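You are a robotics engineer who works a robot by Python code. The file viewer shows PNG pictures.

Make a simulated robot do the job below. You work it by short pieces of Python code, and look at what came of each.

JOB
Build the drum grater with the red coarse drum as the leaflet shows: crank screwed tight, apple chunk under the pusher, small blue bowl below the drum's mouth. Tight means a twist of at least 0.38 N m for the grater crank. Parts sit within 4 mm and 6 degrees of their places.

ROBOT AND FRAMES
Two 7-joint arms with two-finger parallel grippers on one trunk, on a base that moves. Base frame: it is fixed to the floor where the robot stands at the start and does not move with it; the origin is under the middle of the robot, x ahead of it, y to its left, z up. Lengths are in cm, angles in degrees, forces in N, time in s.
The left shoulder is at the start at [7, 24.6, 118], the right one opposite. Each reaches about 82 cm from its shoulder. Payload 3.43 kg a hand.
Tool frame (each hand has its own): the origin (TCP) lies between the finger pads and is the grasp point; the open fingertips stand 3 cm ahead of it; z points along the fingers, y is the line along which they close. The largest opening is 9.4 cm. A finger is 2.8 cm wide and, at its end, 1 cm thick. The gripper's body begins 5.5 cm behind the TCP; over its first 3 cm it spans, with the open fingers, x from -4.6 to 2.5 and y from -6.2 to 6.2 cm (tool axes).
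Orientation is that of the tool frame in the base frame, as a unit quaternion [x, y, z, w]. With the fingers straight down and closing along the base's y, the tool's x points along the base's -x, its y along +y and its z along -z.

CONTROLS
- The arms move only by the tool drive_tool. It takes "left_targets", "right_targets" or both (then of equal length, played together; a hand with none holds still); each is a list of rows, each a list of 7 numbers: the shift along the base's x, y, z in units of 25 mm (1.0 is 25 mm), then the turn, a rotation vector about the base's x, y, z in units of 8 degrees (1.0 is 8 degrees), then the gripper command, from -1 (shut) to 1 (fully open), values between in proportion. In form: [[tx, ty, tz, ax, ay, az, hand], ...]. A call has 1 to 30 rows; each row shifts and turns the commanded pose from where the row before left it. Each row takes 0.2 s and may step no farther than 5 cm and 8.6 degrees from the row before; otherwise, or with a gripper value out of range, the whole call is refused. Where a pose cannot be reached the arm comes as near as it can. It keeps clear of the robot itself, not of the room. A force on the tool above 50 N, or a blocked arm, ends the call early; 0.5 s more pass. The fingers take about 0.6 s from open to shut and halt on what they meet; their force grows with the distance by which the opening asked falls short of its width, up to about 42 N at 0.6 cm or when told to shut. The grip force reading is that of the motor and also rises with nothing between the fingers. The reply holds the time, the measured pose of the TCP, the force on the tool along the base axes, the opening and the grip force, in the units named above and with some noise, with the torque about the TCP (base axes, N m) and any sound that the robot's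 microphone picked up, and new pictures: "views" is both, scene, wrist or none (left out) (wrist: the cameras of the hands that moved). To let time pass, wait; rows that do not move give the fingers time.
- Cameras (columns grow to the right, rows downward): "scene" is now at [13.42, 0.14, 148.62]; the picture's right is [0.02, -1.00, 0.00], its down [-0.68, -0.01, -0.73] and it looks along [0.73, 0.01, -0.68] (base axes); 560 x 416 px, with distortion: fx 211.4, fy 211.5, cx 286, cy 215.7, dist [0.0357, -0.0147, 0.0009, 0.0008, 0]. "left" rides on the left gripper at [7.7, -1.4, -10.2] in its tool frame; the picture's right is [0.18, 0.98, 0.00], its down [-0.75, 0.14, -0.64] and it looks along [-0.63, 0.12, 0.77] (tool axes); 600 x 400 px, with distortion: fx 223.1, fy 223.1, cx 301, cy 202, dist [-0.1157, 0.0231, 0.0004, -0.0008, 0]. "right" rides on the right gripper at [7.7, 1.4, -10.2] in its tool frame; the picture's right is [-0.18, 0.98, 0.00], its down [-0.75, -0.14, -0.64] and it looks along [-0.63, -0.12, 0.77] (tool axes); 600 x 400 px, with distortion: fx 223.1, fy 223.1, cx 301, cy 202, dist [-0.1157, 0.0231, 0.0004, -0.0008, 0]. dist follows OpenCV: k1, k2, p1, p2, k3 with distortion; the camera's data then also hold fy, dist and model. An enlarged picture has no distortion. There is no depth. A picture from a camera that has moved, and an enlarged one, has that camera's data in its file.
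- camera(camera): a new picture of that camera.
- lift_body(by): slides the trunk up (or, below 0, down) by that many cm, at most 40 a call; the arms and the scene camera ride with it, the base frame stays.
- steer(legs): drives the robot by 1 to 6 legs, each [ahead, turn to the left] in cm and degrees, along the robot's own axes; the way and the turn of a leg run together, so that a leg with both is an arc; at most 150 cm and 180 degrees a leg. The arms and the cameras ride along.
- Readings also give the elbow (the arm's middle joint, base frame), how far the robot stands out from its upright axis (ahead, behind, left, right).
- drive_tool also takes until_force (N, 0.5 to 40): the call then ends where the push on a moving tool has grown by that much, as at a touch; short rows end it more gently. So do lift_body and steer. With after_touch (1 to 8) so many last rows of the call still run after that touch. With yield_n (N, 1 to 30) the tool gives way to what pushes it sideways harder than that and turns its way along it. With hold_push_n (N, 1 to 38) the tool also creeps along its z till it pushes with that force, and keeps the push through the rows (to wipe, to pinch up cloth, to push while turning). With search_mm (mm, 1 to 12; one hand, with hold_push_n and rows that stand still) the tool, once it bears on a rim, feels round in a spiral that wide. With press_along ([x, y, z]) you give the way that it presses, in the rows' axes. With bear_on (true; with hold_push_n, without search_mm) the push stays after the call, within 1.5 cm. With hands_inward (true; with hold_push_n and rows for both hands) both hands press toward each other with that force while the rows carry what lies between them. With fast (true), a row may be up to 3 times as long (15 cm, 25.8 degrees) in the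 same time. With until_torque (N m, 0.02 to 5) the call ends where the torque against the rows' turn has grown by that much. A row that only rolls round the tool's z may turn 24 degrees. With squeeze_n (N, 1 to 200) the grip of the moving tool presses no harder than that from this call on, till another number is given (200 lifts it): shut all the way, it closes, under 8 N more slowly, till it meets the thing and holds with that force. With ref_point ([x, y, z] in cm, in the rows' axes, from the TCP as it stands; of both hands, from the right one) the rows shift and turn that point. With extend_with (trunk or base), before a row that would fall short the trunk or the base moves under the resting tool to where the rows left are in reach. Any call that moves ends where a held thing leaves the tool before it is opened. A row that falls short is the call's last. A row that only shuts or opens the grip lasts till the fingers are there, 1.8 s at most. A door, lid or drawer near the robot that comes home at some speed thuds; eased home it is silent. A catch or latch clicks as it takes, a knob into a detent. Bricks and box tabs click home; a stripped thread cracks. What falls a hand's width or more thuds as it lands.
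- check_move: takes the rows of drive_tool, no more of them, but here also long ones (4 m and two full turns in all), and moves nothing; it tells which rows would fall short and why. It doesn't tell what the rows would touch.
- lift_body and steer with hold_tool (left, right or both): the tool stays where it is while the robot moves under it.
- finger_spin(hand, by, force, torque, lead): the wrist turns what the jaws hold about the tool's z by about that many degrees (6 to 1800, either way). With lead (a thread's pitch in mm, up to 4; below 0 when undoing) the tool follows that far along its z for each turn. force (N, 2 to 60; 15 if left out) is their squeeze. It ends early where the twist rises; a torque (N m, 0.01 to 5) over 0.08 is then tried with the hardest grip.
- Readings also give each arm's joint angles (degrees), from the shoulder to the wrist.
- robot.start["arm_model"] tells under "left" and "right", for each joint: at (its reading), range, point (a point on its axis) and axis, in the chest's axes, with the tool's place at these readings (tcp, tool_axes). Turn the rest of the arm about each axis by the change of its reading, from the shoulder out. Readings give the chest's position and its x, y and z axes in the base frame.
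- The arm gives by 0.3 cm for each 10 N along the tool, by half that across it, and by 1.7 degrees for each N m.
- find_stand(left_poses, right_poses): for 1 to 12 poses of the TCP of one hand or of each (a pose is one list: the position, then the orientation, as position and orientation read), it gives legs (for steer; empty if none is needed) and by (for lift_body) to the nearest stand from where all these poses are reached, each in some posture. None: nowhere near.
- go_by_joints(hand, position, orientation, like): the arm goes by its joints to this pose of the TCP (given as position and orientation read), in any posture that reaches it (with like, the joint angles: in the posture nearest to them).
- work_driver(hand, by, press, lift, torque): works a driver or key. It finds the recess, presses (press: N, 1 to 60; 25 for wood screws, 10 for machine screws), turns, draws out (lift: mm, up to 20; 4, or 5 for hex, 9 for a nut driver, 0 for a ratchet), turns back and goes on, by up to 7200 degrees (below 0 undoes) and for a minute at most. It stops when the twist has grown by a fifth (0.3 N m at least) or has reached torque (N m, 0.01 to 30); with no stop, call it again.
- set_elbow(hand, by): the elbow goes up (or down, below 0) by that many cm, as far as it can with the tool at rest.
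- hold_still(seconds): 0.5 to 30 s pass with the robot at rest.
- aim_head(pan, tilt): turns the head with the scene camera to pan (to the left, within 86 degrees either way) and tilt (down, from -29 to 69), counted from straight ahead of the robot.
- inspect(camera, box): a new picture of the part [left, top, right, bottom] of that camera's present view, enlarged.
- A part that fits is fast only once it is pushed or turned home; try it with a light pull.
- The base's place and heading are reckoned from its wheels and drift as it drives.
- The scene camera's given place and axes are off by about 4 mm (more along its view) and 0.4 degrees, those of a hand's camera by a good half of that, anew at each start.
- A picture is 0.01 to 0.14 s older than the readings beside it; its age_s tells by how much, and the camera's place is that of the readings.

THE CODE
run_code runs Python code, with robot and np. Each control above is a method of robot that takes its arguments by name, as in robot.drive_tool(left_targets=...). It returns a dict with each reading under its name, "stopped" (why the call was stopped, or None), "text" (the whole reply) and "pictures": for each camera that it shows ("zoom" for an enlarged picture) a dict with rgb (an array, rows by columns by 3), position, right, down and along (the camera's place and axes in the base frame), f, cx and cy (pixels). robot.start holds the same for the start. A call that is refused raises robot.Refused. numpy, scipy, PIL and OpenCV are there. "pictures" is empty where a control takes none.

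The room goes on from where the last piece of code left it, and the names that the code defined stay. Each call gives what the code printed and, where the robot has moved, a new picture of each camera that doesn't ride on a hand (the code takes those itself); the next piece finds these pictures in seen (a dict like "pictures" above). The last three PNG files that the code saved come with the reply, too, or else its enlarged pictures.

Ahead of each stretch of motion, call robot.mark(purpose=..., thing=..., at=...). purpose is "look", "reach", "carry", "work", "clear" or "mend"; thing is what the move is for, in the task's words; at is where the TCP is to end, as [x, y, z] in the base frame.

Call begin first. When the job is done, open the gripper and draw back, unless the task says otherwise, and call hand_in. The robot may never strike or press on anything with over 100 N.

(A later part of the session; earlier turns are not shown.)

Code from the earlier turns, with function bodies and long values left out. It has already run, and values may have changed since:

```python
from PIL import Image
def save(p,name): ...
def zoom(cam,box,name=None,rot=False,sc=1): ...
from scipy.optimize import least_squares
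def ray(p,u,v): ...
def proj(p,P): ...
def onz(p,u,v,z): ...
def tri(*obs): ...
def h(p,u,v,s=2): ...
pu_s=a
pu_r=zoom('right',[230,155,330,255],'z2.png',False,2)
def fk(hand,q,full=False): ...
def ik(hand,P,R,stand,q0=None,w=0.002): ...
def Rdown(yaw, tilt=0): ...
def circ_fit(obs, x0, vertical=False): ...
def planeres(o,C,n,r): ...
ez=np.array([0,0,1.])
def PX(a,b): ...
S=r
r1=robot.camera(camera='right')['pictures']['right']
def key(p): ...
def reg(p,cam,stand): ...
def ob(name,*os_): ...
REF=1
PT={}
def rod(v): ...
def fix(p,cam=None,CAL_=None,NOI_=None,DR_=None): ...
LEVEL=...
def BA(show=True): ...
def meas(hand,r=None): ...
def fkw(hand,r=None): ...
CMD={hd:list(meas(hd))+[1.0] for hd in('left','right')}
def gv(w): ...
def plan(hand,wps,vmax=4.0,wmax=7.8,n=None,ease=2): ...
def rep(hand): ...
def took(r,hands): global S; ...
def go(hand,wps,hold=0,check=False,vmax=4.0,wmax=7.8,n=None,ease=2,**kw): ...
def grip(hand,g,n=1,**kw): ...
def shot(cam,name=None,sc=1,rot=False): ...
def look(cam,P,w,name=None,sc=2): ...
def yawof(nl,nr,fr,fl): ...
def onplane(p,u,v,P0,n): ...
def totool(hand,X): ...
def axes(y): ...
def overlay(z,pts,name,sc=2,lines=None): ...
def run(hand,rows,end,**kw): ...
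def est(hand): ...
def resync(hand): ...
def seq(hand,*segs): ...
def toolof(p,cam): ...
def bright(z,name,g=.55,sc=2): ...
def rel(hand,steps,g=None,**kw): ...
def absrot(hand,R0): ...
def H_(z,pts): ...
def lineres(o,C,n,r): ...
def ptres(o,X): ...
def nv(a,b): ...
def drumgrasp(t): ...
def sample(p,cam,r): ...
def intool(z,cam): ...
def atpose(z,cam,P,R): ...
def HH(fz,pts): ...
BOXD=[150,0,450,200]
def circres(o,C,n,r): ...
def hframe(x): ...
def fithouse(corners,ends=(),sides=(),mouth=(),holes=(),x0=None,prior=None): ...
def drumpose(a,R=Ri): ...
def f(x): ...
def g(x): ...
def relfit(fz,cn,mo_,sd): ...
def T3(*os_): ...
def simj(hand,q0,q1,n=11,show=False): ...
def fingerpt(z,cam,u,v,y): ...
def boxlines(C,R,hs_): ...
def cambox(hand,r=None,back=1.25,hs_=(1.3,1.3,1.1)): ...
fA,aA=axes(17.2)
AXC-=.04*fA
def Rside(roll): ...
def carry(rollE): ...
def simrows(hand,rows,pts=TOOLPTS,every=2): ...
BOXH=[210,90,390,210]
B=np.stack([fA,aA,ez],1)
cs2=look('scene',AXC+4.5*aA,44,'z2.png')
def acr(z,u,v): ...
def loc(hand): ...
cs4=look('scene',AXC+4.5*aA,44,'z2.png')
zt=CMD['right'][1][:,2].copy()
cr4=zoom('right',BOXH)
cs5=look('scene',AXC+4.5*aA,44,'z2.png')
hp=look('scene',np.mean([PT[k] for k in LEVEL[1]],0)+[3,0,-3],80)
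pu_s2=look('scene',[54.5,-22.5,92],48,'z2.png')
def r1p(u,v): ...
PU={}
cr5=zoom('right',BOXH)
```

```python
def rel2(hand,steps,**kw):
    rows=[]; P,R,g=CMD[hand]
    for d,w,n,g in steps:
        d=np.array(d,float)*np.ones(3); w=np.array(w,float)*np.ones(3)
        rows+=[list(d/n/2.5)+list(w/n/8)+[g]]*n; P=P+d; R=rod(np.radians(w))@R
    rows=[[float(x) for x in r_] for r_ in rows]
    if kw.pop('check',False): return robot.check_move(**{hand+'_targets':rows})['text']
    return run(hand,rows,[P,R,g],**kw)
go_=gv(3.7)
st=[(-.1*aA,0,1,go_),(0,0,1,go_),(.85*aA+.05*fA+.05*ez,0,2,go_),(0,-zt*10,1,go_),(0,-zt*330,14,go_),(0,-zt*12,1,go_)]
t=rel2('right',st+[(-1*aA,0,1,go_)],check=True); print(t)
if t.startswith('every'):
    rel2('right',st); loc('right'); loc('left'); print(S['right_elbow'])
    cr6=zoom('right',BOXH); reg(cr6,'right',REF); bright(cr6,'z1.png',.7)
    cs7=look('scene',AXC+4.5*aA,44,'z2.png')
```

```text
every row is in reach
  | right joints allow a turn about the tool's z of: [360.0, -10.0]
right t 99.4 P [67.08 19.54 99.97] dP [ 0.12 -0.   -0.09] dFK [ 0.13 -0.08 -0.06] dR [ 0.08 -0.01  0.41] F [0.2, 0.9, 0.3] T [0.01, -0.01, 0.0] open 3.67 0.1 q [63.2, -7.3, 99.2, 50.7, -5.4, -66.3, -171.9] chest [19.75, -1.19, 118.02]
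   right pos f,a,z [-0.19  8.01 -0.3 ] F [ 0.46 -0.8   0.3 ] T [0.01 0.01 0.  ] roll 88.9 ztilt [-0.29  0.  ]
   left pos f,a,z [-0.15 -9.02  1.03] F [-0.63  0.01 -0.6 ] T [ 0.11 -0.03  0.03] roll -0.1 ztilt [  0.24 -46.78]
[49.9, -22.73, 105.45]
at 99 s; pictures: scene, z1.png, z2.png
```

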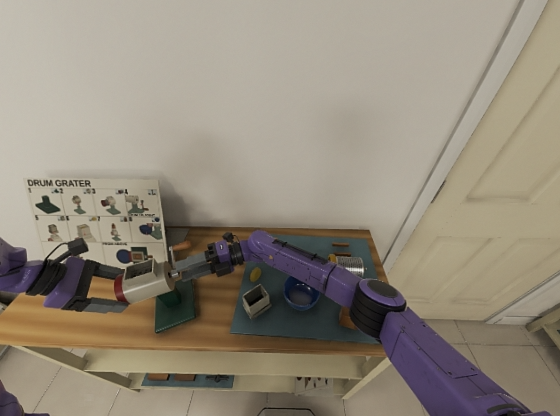

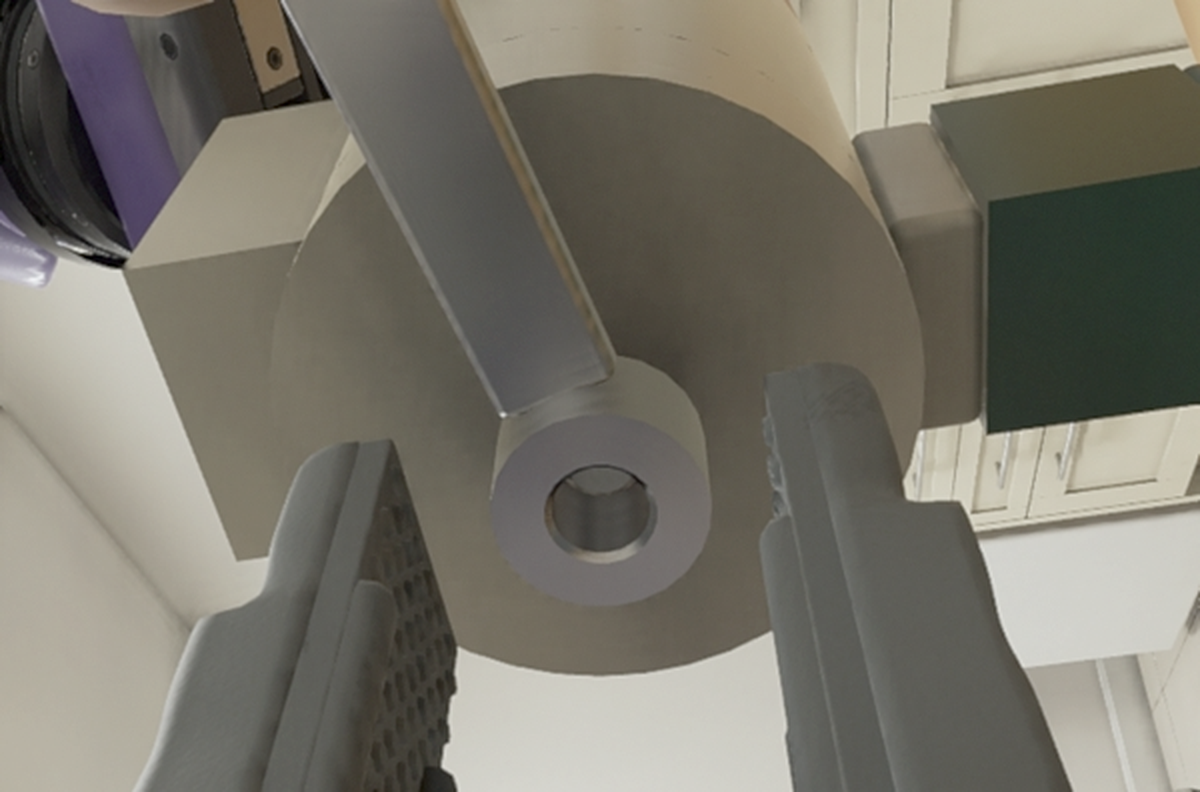

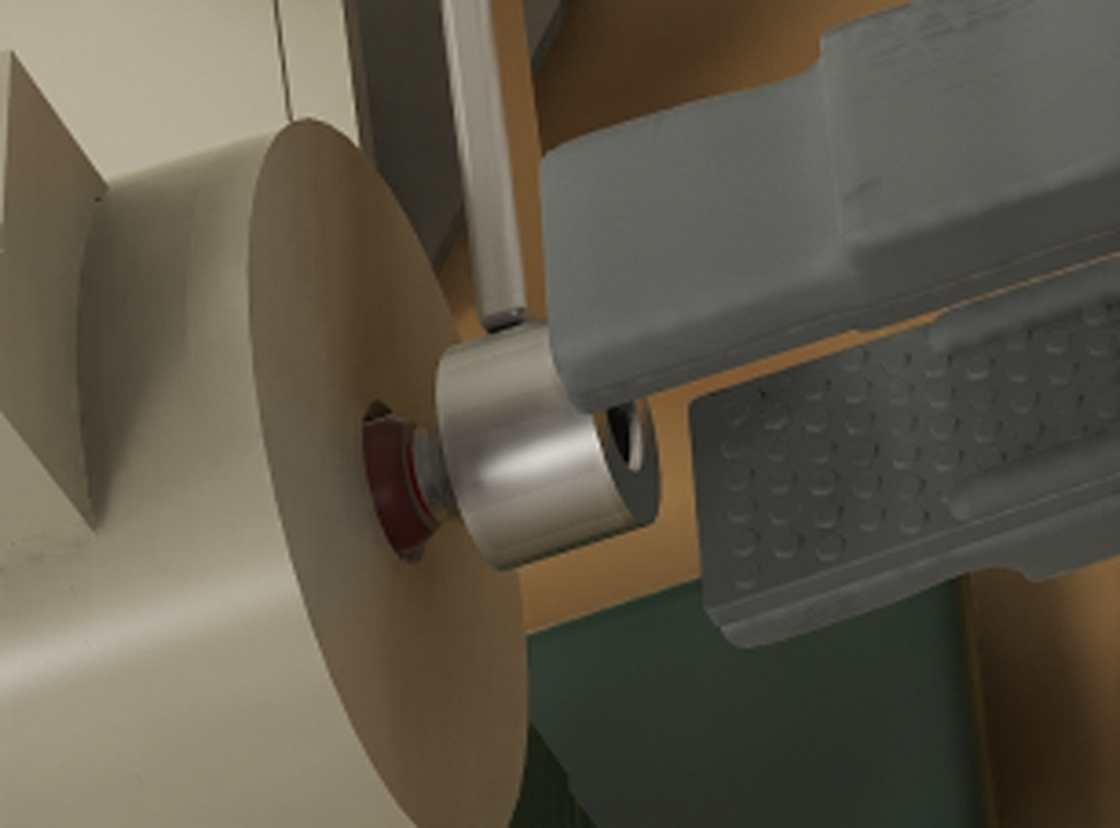

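```python
def hubfit(z,pts,r=1.178):
    fz=intool(z,'right'); ho=HH(fz,pts); s=least_squares(lambda x:[circres(o,x,ez,r) for o in ho],[0,0,2.]); return s.x
hb=hubfit(cr6,[(491,505),(515,450),(560,422),(605,415),(670,436),(711,500),(685,574),(602,606),(520,573)]); print(hb,onplane(*h(intool(cr6,'right'),602,513),[0,0,2.9],ez))
hb=onplane(*h(intool(cr6,'right'),602,513),[0,0,2.9],ez); assert np.hypot(*hb[:2])<.3
R=CMD['right'][1]
rel2('right',[(R@[hb[0]+.04,hb[1]-.04,1.15],0,3,gv(3.3)),(0,0,1,-1)]); loc('right'); loc('left')
rel2('right',[(-.1*aA,zt*8,1,-1),(0,zt*342,19,-1),(0,zt*8,1,-1)],until_torque=.22); loc('right'); loc('left'); print(S['right_elbow'])
cr7=zoom('right',BOXH); reg(cr7,'right',REF); bright(cr7,'z1.png',.7)
cs8=look('scene',AXC+4.5*aA,44,'z2.png')
```

```text
[-0.07  0.06  2.89] [-0.05  0.07  2.9 ]
  | right joints allow a turn about the tool's z of: [360.0, -10.0]
right t 100.9 P [ 66.83  20.59 100.01] dP [ 0.22 -0.05 -0.02] dFK [0.18 0.   0.09] dR [0.15 0.09 0.5 ] F [0.1, -0.6, 0.7] T [-0.01, 0.0, -0.02] open 2.25 41.7 q [63.3, -9.4, 99.1, 48.9, -5.5, -66.0, -172.2] chest [19.75, -1.19, 118.02]
   right pos f,a,z [-0.12  6.93 -0.26] F [-0.08  0.6   0.7 ] T [-0.01 -0.   -0.02] roll 89.0 ztilt [-0.38  0.09]
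   left pos f,a,z [-0.14 -9.03  1.03] F [-0.64 -0.3  -0.7 ] T [ 0.13 -0.    0.02] roll -0.1 ztilt [  0.24 -46.78]
  | right joints allow a turn about the tool's z of: [10.0, -360.0]
right t 105.6 P [ 66.81  20.88 100.14] dP [0.23 0.14 0.11] dFK [0.09 0.05 0.13] dR [-0.37 -0.04 -0.08] F [-0.4, 1.8, 0.3] T [-0.02, -0.05, -0.06] open 2.25 42.5 q [88.0, -15.2, 52.6, 50.1, 62.2, -69.0, 162.0] chest [19.76, -1.18, 118.01]
   right pos f,a,z [-0.05  6.65 -0.13] F [ 0.15 -1.84  0.3 ] T [-0.03  0.04 -0.06] roll 87.0 ztilt [ 0.21 -0.44]
   left pos f,a,z [-0.14 -9.    1.05] F [-0.08  1.96 -0.2 ] T [-0.11 -0.05  0.  ] roll 0.2 ztilt [  0.32 -46.53]
[52.19, -19.62, 115.53]
at 106 s; pictures: scene, z1.png, z2.png
```

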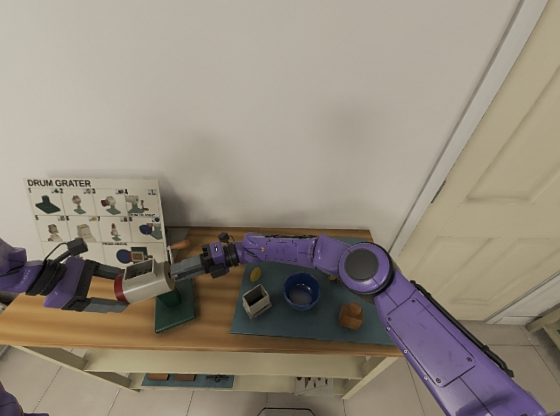

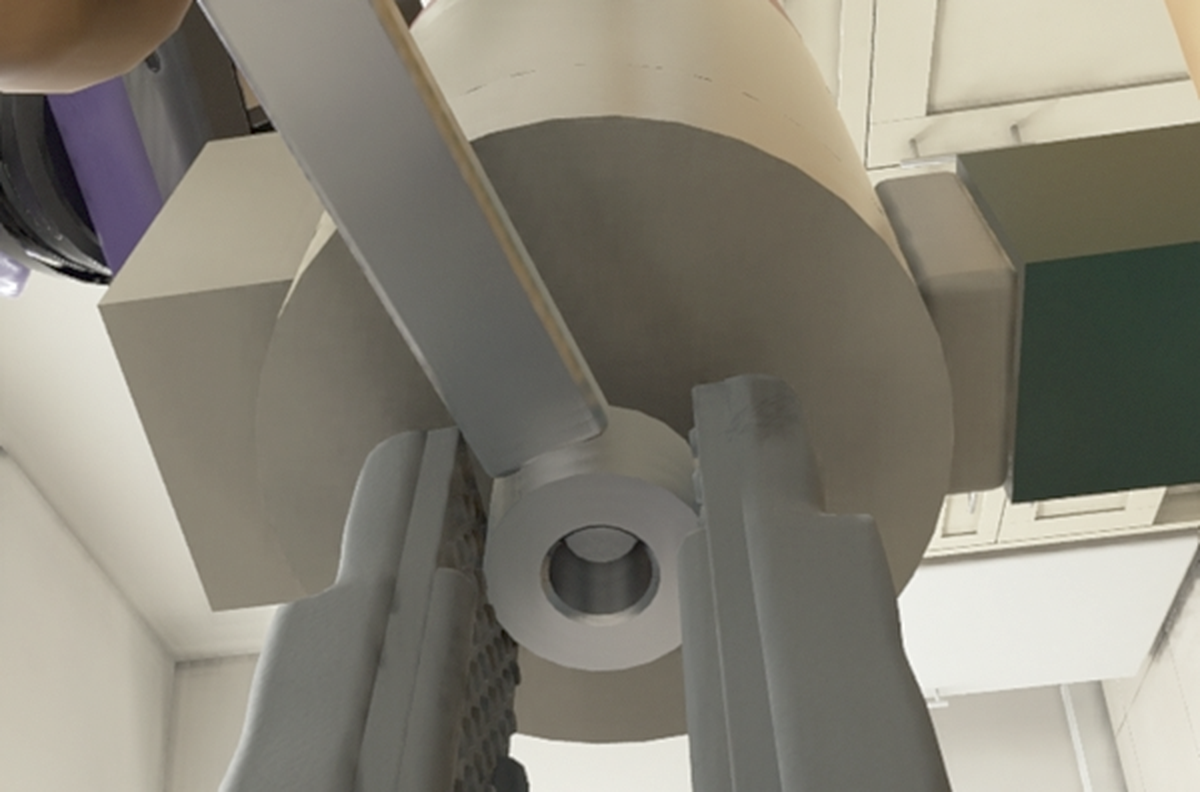

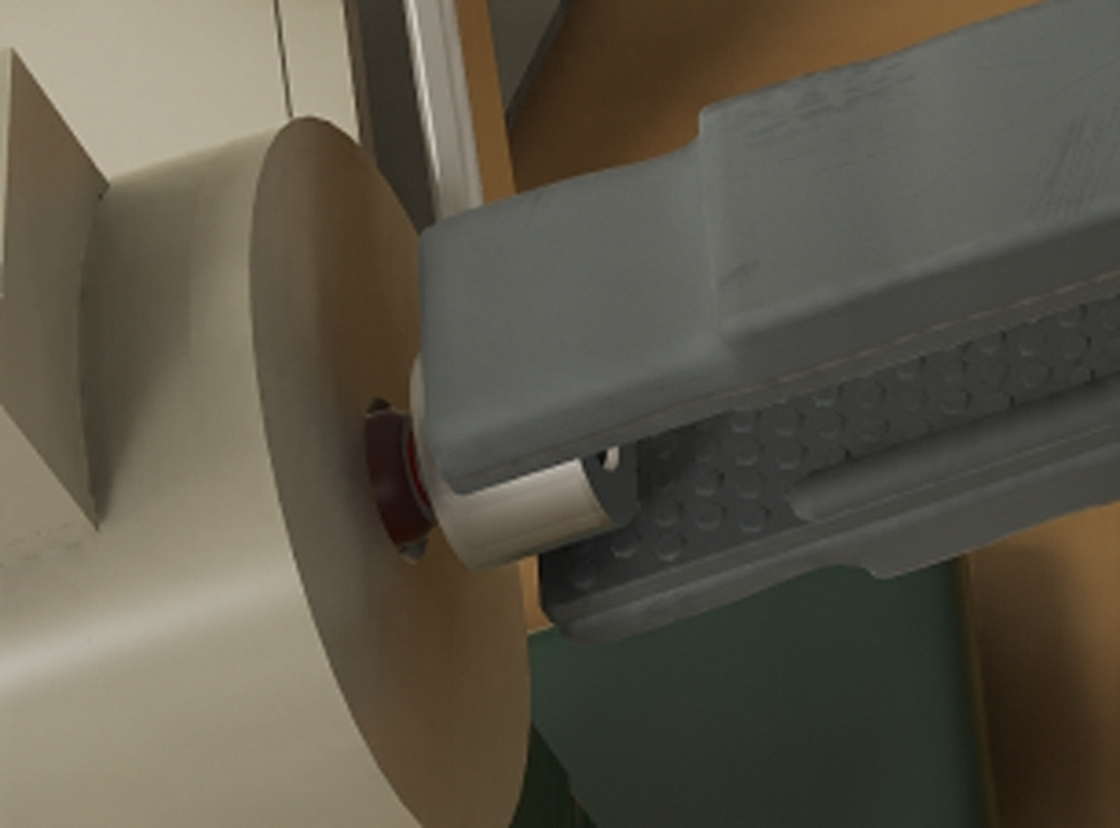

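```python
rel2('right',[(0,0,1,go_),(.9*aA,0,2,go_),(0,-zt*10,1,go_),(0,-zt*190,8,go_),(0,-zt*8,1,go_),(-1.0*aA,0,3,gv(3.3))]); loc('right')
cr8=zoom('right',BOXH); reg(cr8,'right',REF); bright(cr8,'z1.png',.7)
cs9=look('scene',AXC+4.5*aA,44,'z2.png')
```

```text
| right joints allow a turn about the tool's z of: [220.0, -160.0]
right t 109.5 P [66.57 20.88 99.96] dP [ 0.02  0.05 -0.07] dFK [0.03 0.06 0.03] dR [ 0.13  0.31 -0.09] F [0.2, -1.0, -0.5] T [0.03, 0.03, 0.02] open 3.35 0.1 q [75.8, -9.8, 75.7, 49.8, 27.6, -63.1, -36.3] chest [19.75, -1.18, 118.02]
   right pos f,a,z [-0.28  6.57 -0.31] F [-0.1   1.01 -0.5 ] T [ 0.04 -0.02  0.02] roll -120.8 ztilt [0.21 0.13]
at 110 s; pictures: scene, z1.png, z2.png
```

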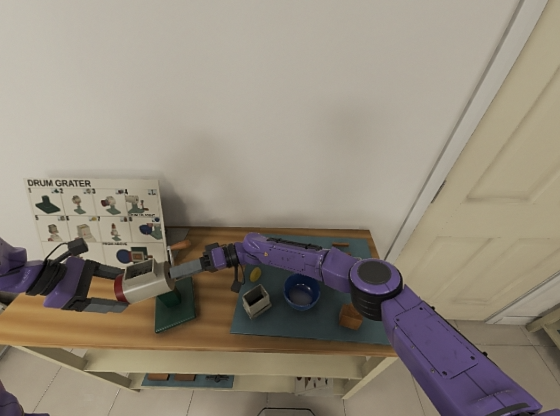

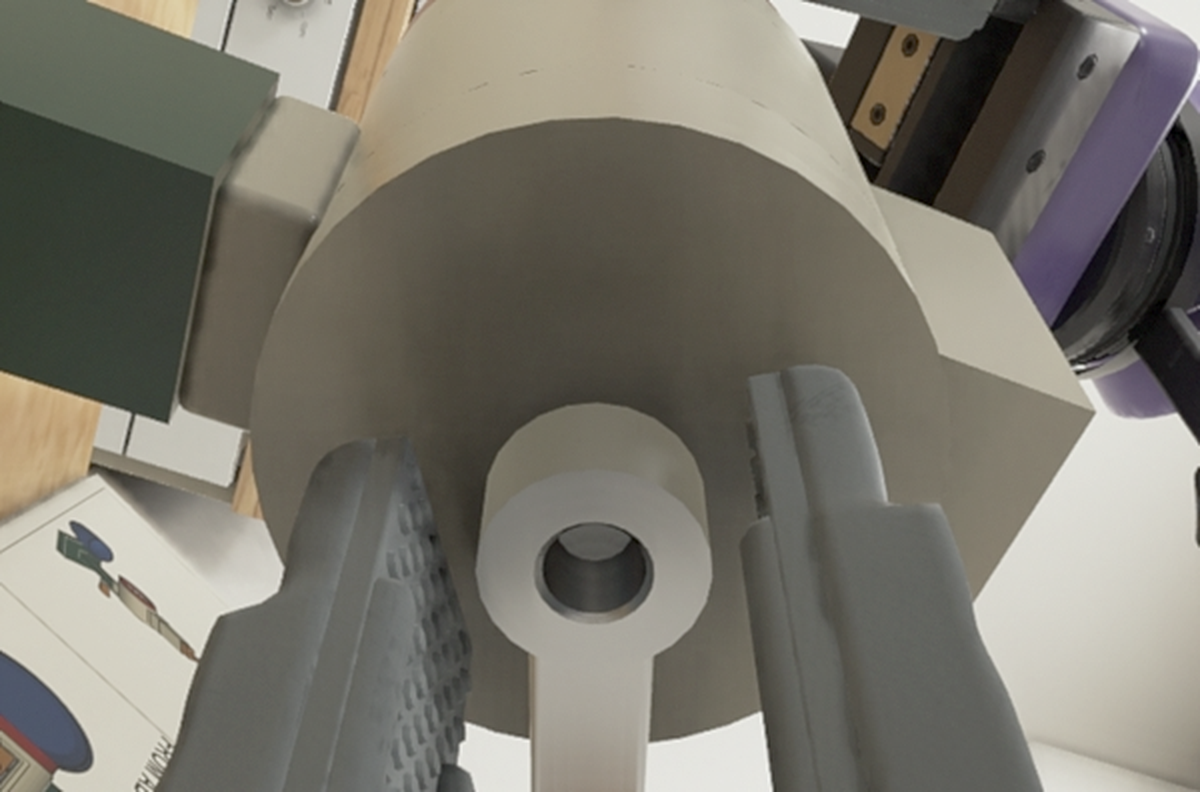

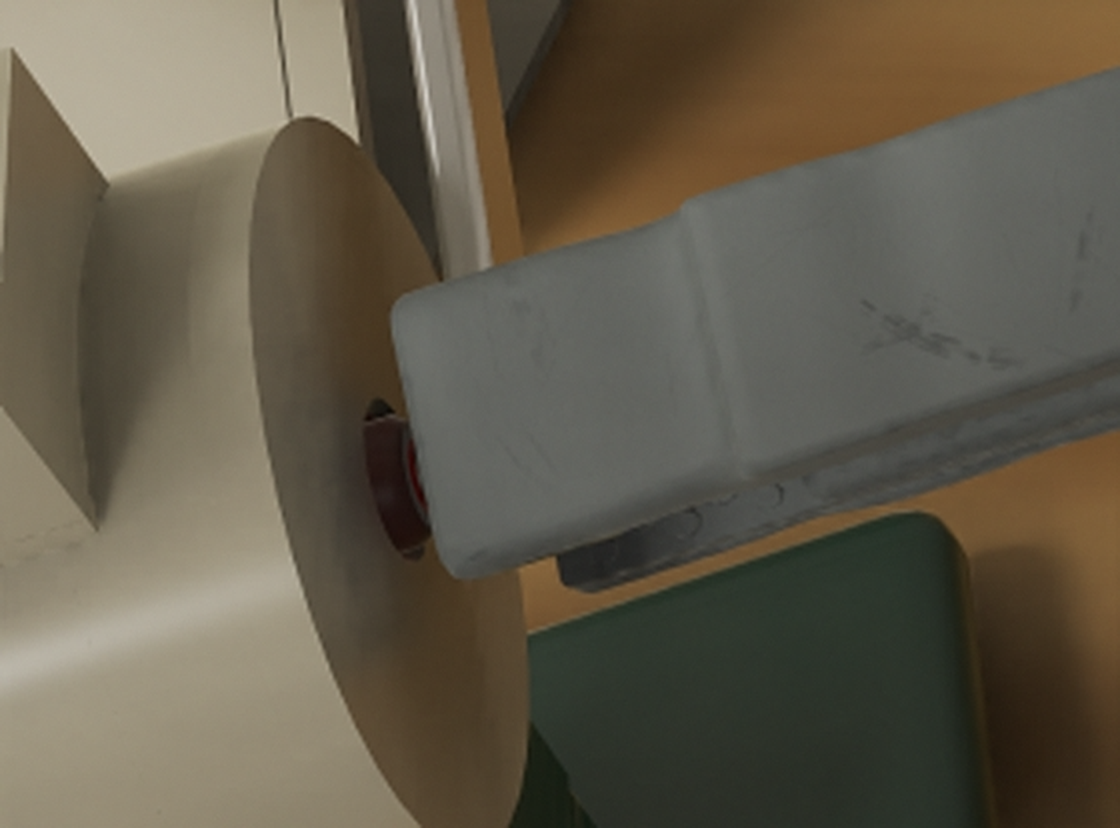

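```python
print(hubfit(cr8,[(476,570),(500,507),(545,478),(595,469),(665,490),(712,565),(690,628),(505,636)]))
grip('right',-1); loc('right')
rel2('right',[(-.08*aA,zt*8,1,-1),(0,zt*196,14,-1)],until_torque=.22); loc('right'); loc('left')
cr9=zoom('right',BOXH); reg(cr9,'right',REF); bright(cr9,'z1.png',.7)
cs10=look('scene',AXC+4.5*aA,44,'z2.png')
```

```text
[0.05 0.   1.57]
  | left_mean force: [-0.21, -0.22, -1.53]
  | right_mean force: [-0.06, 0.4, -0.06]
  | right joints allow a turn about the tool's z of: [220.0, -160.0]
right t 110.1 P [66.59 20.84 99.93] dP [ 0.04  0.01 -0.1 ] dFK [0.04 0.01 0.02] dR [ 0.14  0.39 -0.17] F [0.4, 0.7, 0.3] T [-0.01, -0.01, 0.0] open 2.24 41.9 q [75.8, -9.7, 75.7, 49.9, 27.6, -63.1, -36.3] chest [19.76, -1.19, 118.01]
   right pos f,a,z [-0.27  6.62 -0.34] F [ 0.06 -0.4  -0.06] T [-0.01  0.01  0.  ] roll -120.7 ztilt [0.29 0.17]
  | right joints allow a turn about the tool's z of: [10.0, -360.0]
right t 114.3 P [66.73 20.84 99.98] dP [ 0.2  -0.07 -0.05] dFK [-0.    0.04 -0.01] dR [-0.11 -0.27 -0.06] F [-0.6, 0.7, -0.2] T [0.07, -0.1, -0.13] open 2.24 41.7 q [87.2, -15.1, 53.6, 49.9, 60.8, -68.6, 157.7] chest [19.75, -1.19, 118.01]
   right pos f,a,z [-0.14  6.66 -0.29] F [-0.37 -0.85 -0.2 ] T [ 0.04  0.12 -0.13] roll 82.7 ztilt [ 0.19 -0.27]
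   left pos f,a,z [-0.16 -9.    1.02] F [-0.3  2.  -0.7] T [ 0.01 -0.08  0.04] roll -0.0 ztilt [  0.22 -46.69]
at 114 s; pictures: scene, z1.png, z2.png
```

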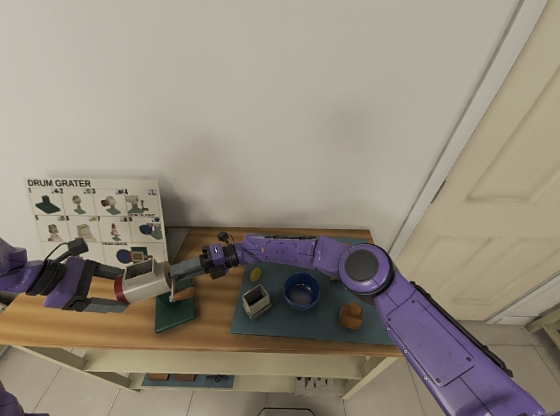

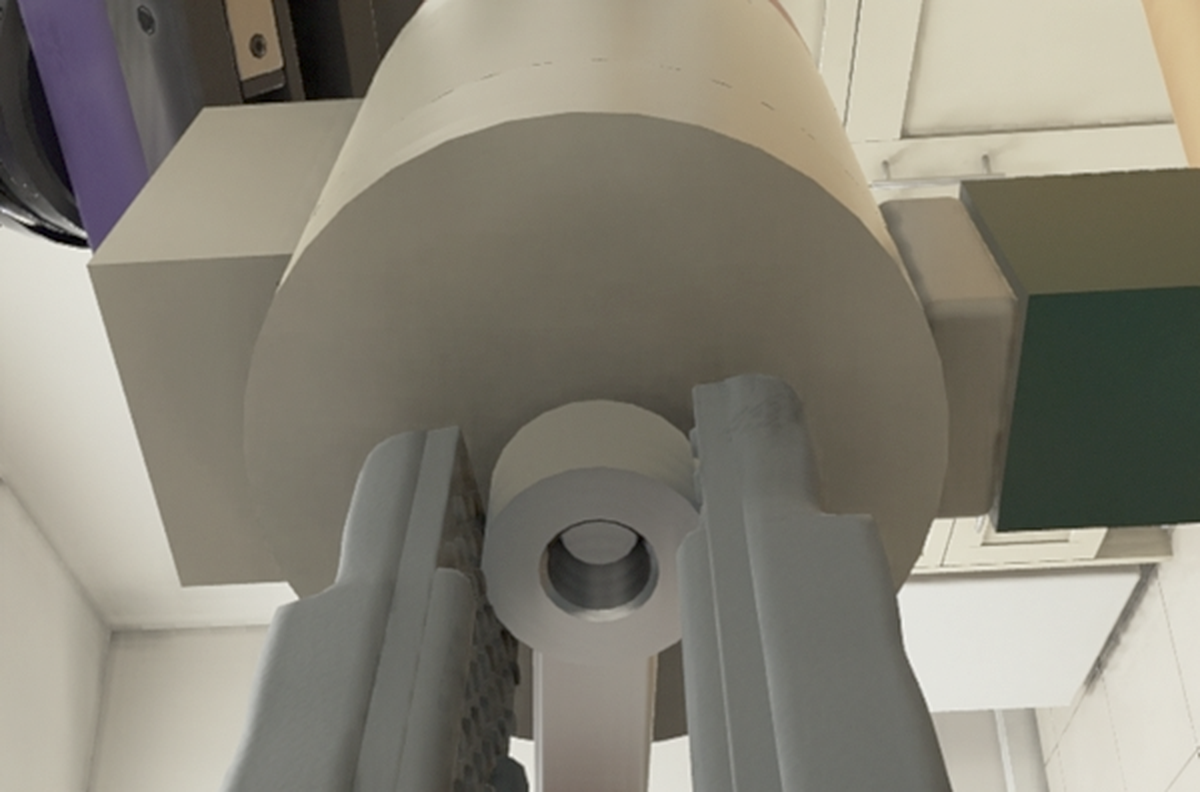

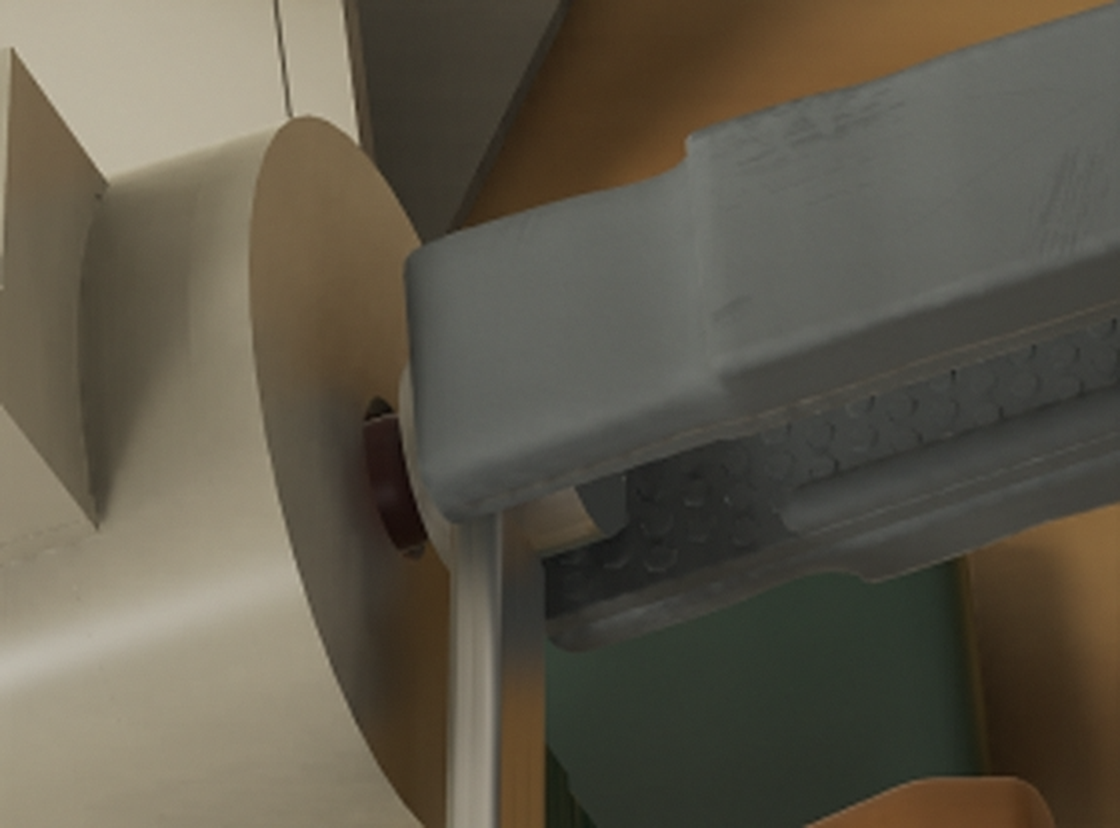

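```python
rel2('right',[(0,0,1,go_),(.9*aA,0,2,go_),(0,-zt*10,1,go_),(0,-zt*330,14,go_),(0,-zt*12,1,go_),(-1.07*aA-.05*fA,0,3,gv(3.3))]); loc('right'); loc('left')
TZ={hd:B.T@np.array(S[hd+'_wrist_torque']) for hd in('left','right')}
cr10=zoom('right',BOXH); reg(cr10,'right',REF); bright(cr10,'z3.png',.7)
if not S['stopped']:
    grip('right',-1); loc('right')
    if 2.1<S['right_opening']<2.4 and np.linalg.norm(S['right_contact_force'])<4:
        rel2('right',[(-.08*aA,zt*8,1,-1),(0,zt*140,10,-1),(0,zt*152,19,-1)],until_torque=.25); loc('right'); loc('left')
cr11=zoom('right',BOXH); reg(cr11,'right',REF); bright(cr11,'z1.png',.7)
cs11=look('scene',AXC+4.5*aA,44,'z2.png')
```

```text
| right joints allow a turn about the tool's z of: [360.0, -10.0]
right t 119.6 P [ 66.44  20.95 100.  ] dP [ 0.01 -0.1  -0.03] dFK [ 0.03 -0.07  0.16] dR [-0.11  0.02  0.17] F [-0.5, 0.5, -0.3] T [0.0, -0.01, 0.02] open 3.34 0.1 q [63.0, -9.3, 99.3, 50.0, -6.7, -64.7, -169.9] chest [19.75, -1.18, 118.02]
   right pos f,a,z [-0.39  6.47 -0.27] F [-0.33 -0.63 -0.3 ] T [-0.    0.01  0.02] roll 91.0 ztilt [-0.05 -0.17]
   left pos f,a,z [-0.14 -9.03  1.03] F [ 0.14 -0.79 -1.4 ] T [ 0.16  0.01 -0.01] roll -0.1 ztilt [  0.4  -46.76]
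  | left_mean force: [0.13, 0.48, -1.6]
  | right_mean force: [-0.31, -0.15, -0.39]
  | right joints allow a turn about the tool's z of: [360.0, -10.0]
right t 120.5 P [ 66.47  20.98 100.01] dP [ 0.04 -0.07 -0.02] dFK [ 0.05 -0.05  0.14] dR [-0.14  0.26  0.25] F [-1.0, -1.2, -1.1] T [-0.1, -0.13, 0.03] open 2.3 42.2 q [63.1, -9.4, 99.2, 49.8, -6.6, -64.8, -169.6] chest [19.77, -1.17, 118.01]
   right pos f,a,z [-0.35  6.45 -0.26] F [-0.34  0.05 -0.39] T [-0.13  0.09  0.03] roll 91.3 ztilt [-0.13 -0.14]
STOPPED: stopped in row 20 (right hand): the torque grew by the amount asked; the commanded pose is now the measured one
  | right joints allow a turn about the tool's z of: [150.0, -230.0]
  | stopped in row 20 (right hand): the torque grew by the amount asked; the commanded pose is now the measured one
right t 125.3 P [ 66.44  21.07 100.18] dP [ 0.03 -0.06  0.15] dFK [0.02 0.01 0.11] dR [ 24.87 -80.55   0.08] F [-1.2, -0.1, 0.2] T [-0.05, 0.21, 0.0] open 2.23 41.5 q [81.2, -11.8, 65.9, 50.0, 42.2, -64.3, 26.1] chest [19.76, -1.18, 118.02]
   right pos f,a,z [-0.35  6.35 -0.09] F [-1.18 -0.26  0.2 ] T [ 0.01 -0.22  0.  ] roll -53.3 ztilt [0.08 0.02]
   left pos f,a,z [-0.21 -9.    1.11] F [ 0.72 -0.3  -2.  ] T [0.11 0.17 0.04] roll 0.1 ztilt [  0.51 -46.72]
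at 125 s; pictures: scene, z3.png, z1.png, z2.png
```

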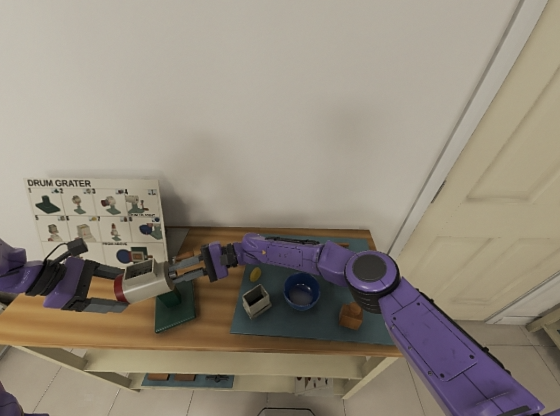

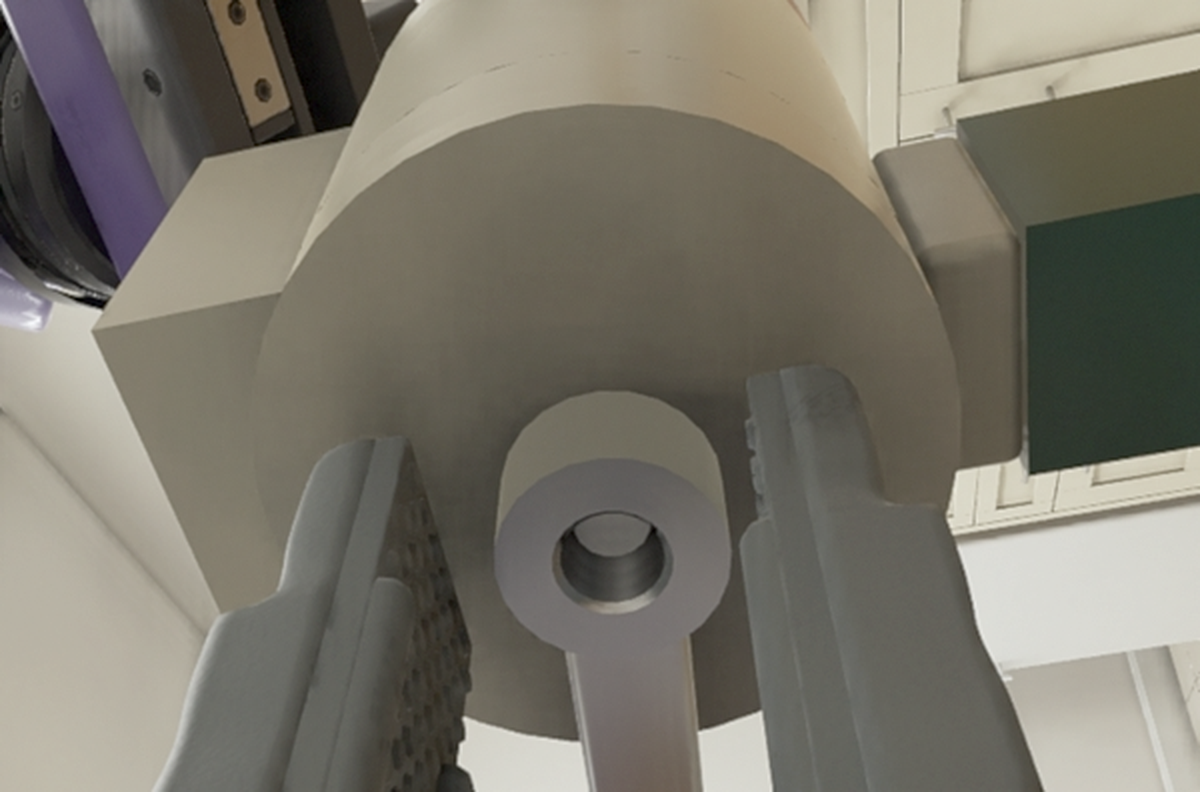

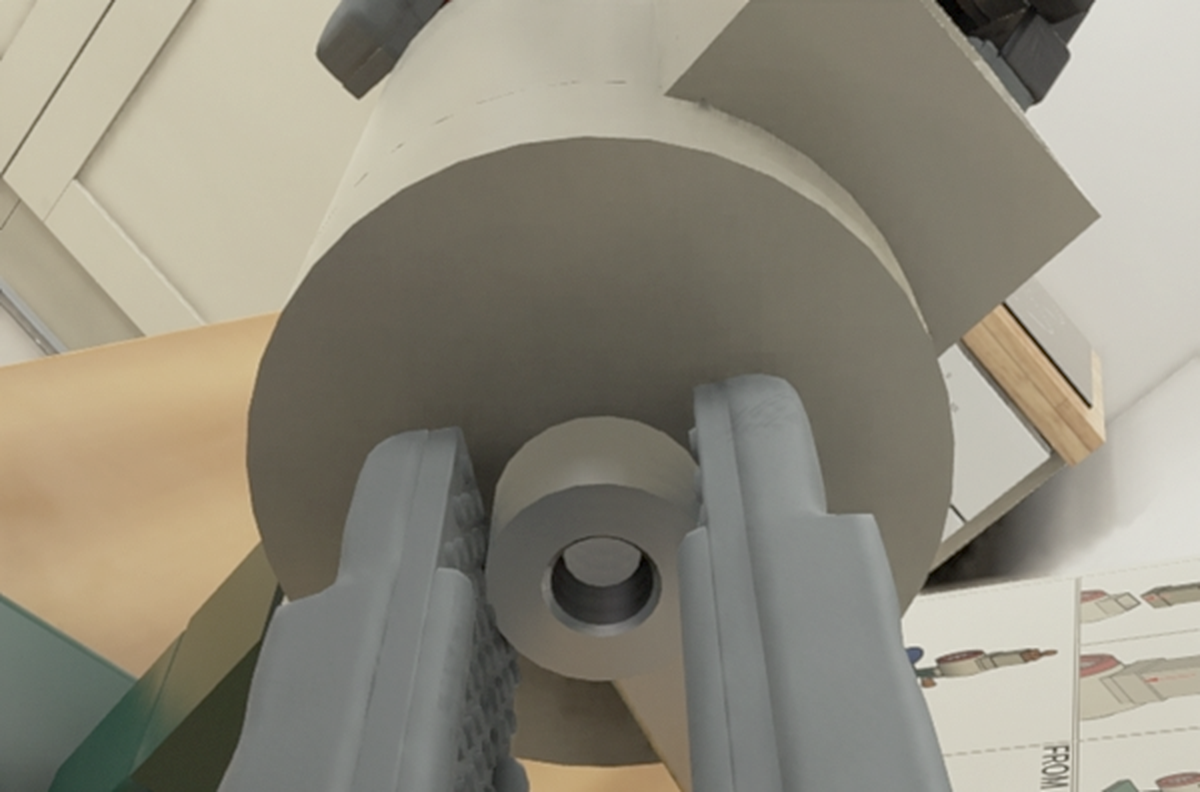

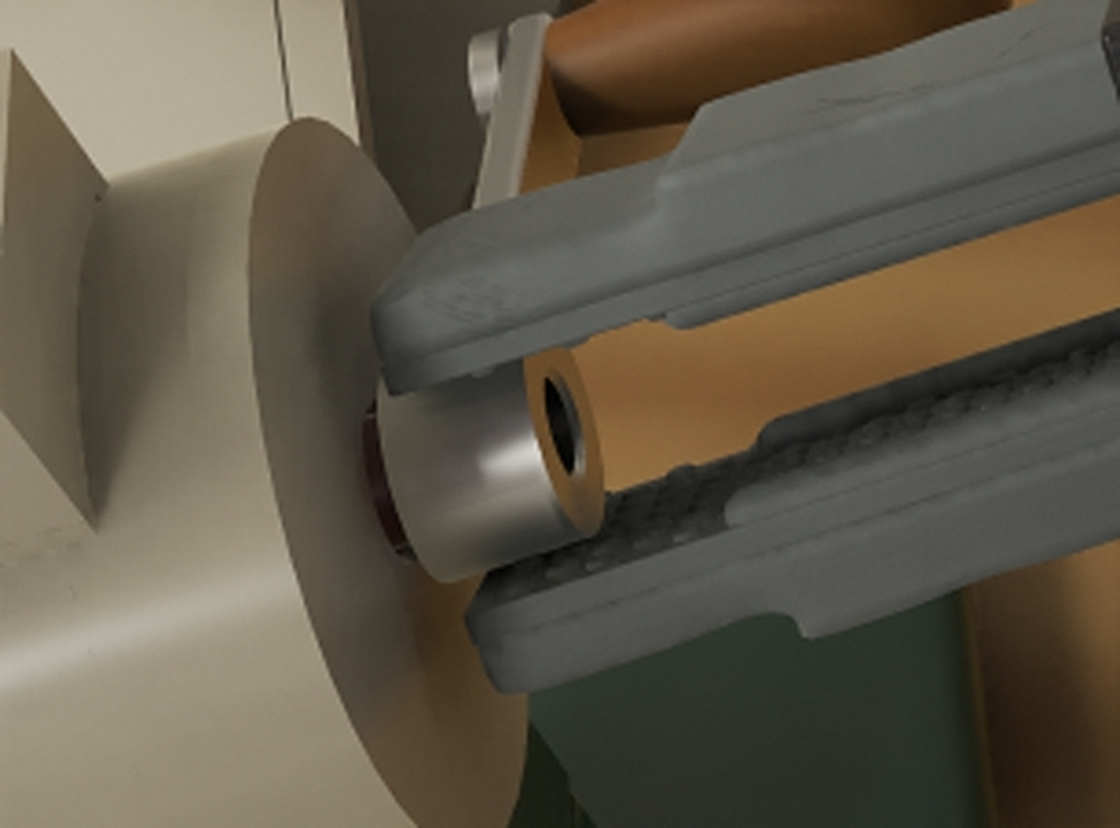

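```python
def tw(): return (B.T@np.array(S['right_wrist_torque']))[1],(B.T@np.array(S['left_wrist_torque']))[1]
zt=meas('right')[1][:,2].copy()
for stp in (2.0,1.2,1.0,1.0):
    rel2('right',[(0,zt*stp,2,-1),(0,0,1,-1)]); loc('right'); loc('left')
    if tw()[0]>=.47 or S['stopped']: break
cr12=zoom('right',BOXH); reg(cr12,'right',REF); bright(cr12,'z1.png',.7)
cs12=look('scene',AXC+4.5*aA,44,'z2.png'); dlJ=zoom('left',BOXD,'z3.png',False,2)
```

```text
| right joints allow a turn about the tool's z of: [150.0, -230.0]
right t 126.2 P [ 66.46  21.05 100.19] dP [ 0.02 -0.02  0.01] dFK [ 0.01  0.07 -0.02] dR [ 0.01 -1.12  0.16] F [0.0, -0.2, 0.2] T [0.1, -0.18, 0.0] open 2.23 41.7 q [81.4, -11.9, 65.7, 49.9, 42.3, -64.4, 27.3] chest [19.75, -1.19, 118.02]
   right pos f,a,z [-0.34  6.38 -0.08] F [-0.06  0.19  0.2 ] T [0.04 0.2  0.  ] roll -52.4 ztilt [-0.08 -0.31]
   left pos f,a,z [-0.21 -8.98  1.08] F [ 0.02 -0.41 -1.7 ] T [ 0.05 -0.2   0.02] roll 1.3 ztilt [ -0.39 -46.67]
  | right joints allow a turn about the tool's z of: [150.0, -230.0]
right t 126.9 P [ 66.37  21.04 100.26] dP [-0.07 -0.03  0.08] dFK [0.01 0.07 0.04] dR [-0.08 -1.63 -0.05] F [0.3, 0.2, 0.0] T [0.13, -0.35, -0.03] open 2.23 42.5 q [81.8, -11.8, 65.5, 50.3, 42.3, -64.0, 28.0] chest [19.76, -1.19, 118.01]
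   right pos f,a,z [-0.43  6.36 -0.01] F [ 0.35 -0.1   0.  ] T [ 0.02  0.37 -0.03] roll -51.7 ztilt [ 0.14 -0.53]
   left pos f,a,z [-0.23 -8.99  1.11] F [ 0.75 -0.4  -0.2 ] T [-0.03 -0.38  0.05] roll 1.4 ztilt [ -0.14 -46.59]
  | right joints allow a turn about the tool's z of: [150.0, -230.0]
right t 127.5 P [ 66.37  21.02 100.22] dP [-0.07 -0.05  0.04] dFK [-0.06  0.04 -0.04] dR [-0.04 -1.41 -0.02] F [-0.5, 0.9, -0.4] T [0.1, -0.38, 0.01] open 2.23 42.4 q [81.7, -11.8, 65.4, 50.3, 42.5, -64.2, 28.9] chest [19.76, -1.19, 118.02]
   right pos f,a,z [-0.43  6.38 -0.05] F [-0.21 -1.01 -0.4 ] T [-0.02  0.39  0.01] roll -50.5 ztilt [ 0.1  -0.43]
   left pos f,a,z [-0.29 -8.88  0.95] F [ 0.99  1.88 -1.4 ] T [ 0.05 -0.38  0.07] roll 1.5 ztilt [ -0.1 -46.7]
  | right joints allow a turn about the tool's z of: [140.0, -230.0]
right t 128.2 P [ 66.32  21.13 100.17] dP [-0.12  0.06 -0.01] dFK [-0.04  0.06 -0.06] dR [ 0.04 -1.62 -0.07] F [0.2, -0.2, 0.0] T [0.15, -0.42, 0.0] open 2.23 42.1 q [81.6, -11.8, 65.4, 50.3, 42.7, -64.1, 29.6] chest [19.76, -1.19, 118.02]
   right pos f,a,z [-0.45  6.26 -0.1 ] F [0.13 0.25 0.  ] T [0.02 0.45 0.  ] roll -49.7 ztilt [ 0.15 -0.42]
   left pos f,a,z [-0.29 -8.92  0.94] F [ 0.27 -0.54 -1.3 ] T [ 0.07 -0.44  0.02] roll 1.3 ztilt [ -0.37 -46.76]
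at 128 s; pictures: scene, z1.png, z2.png, z3.png
```

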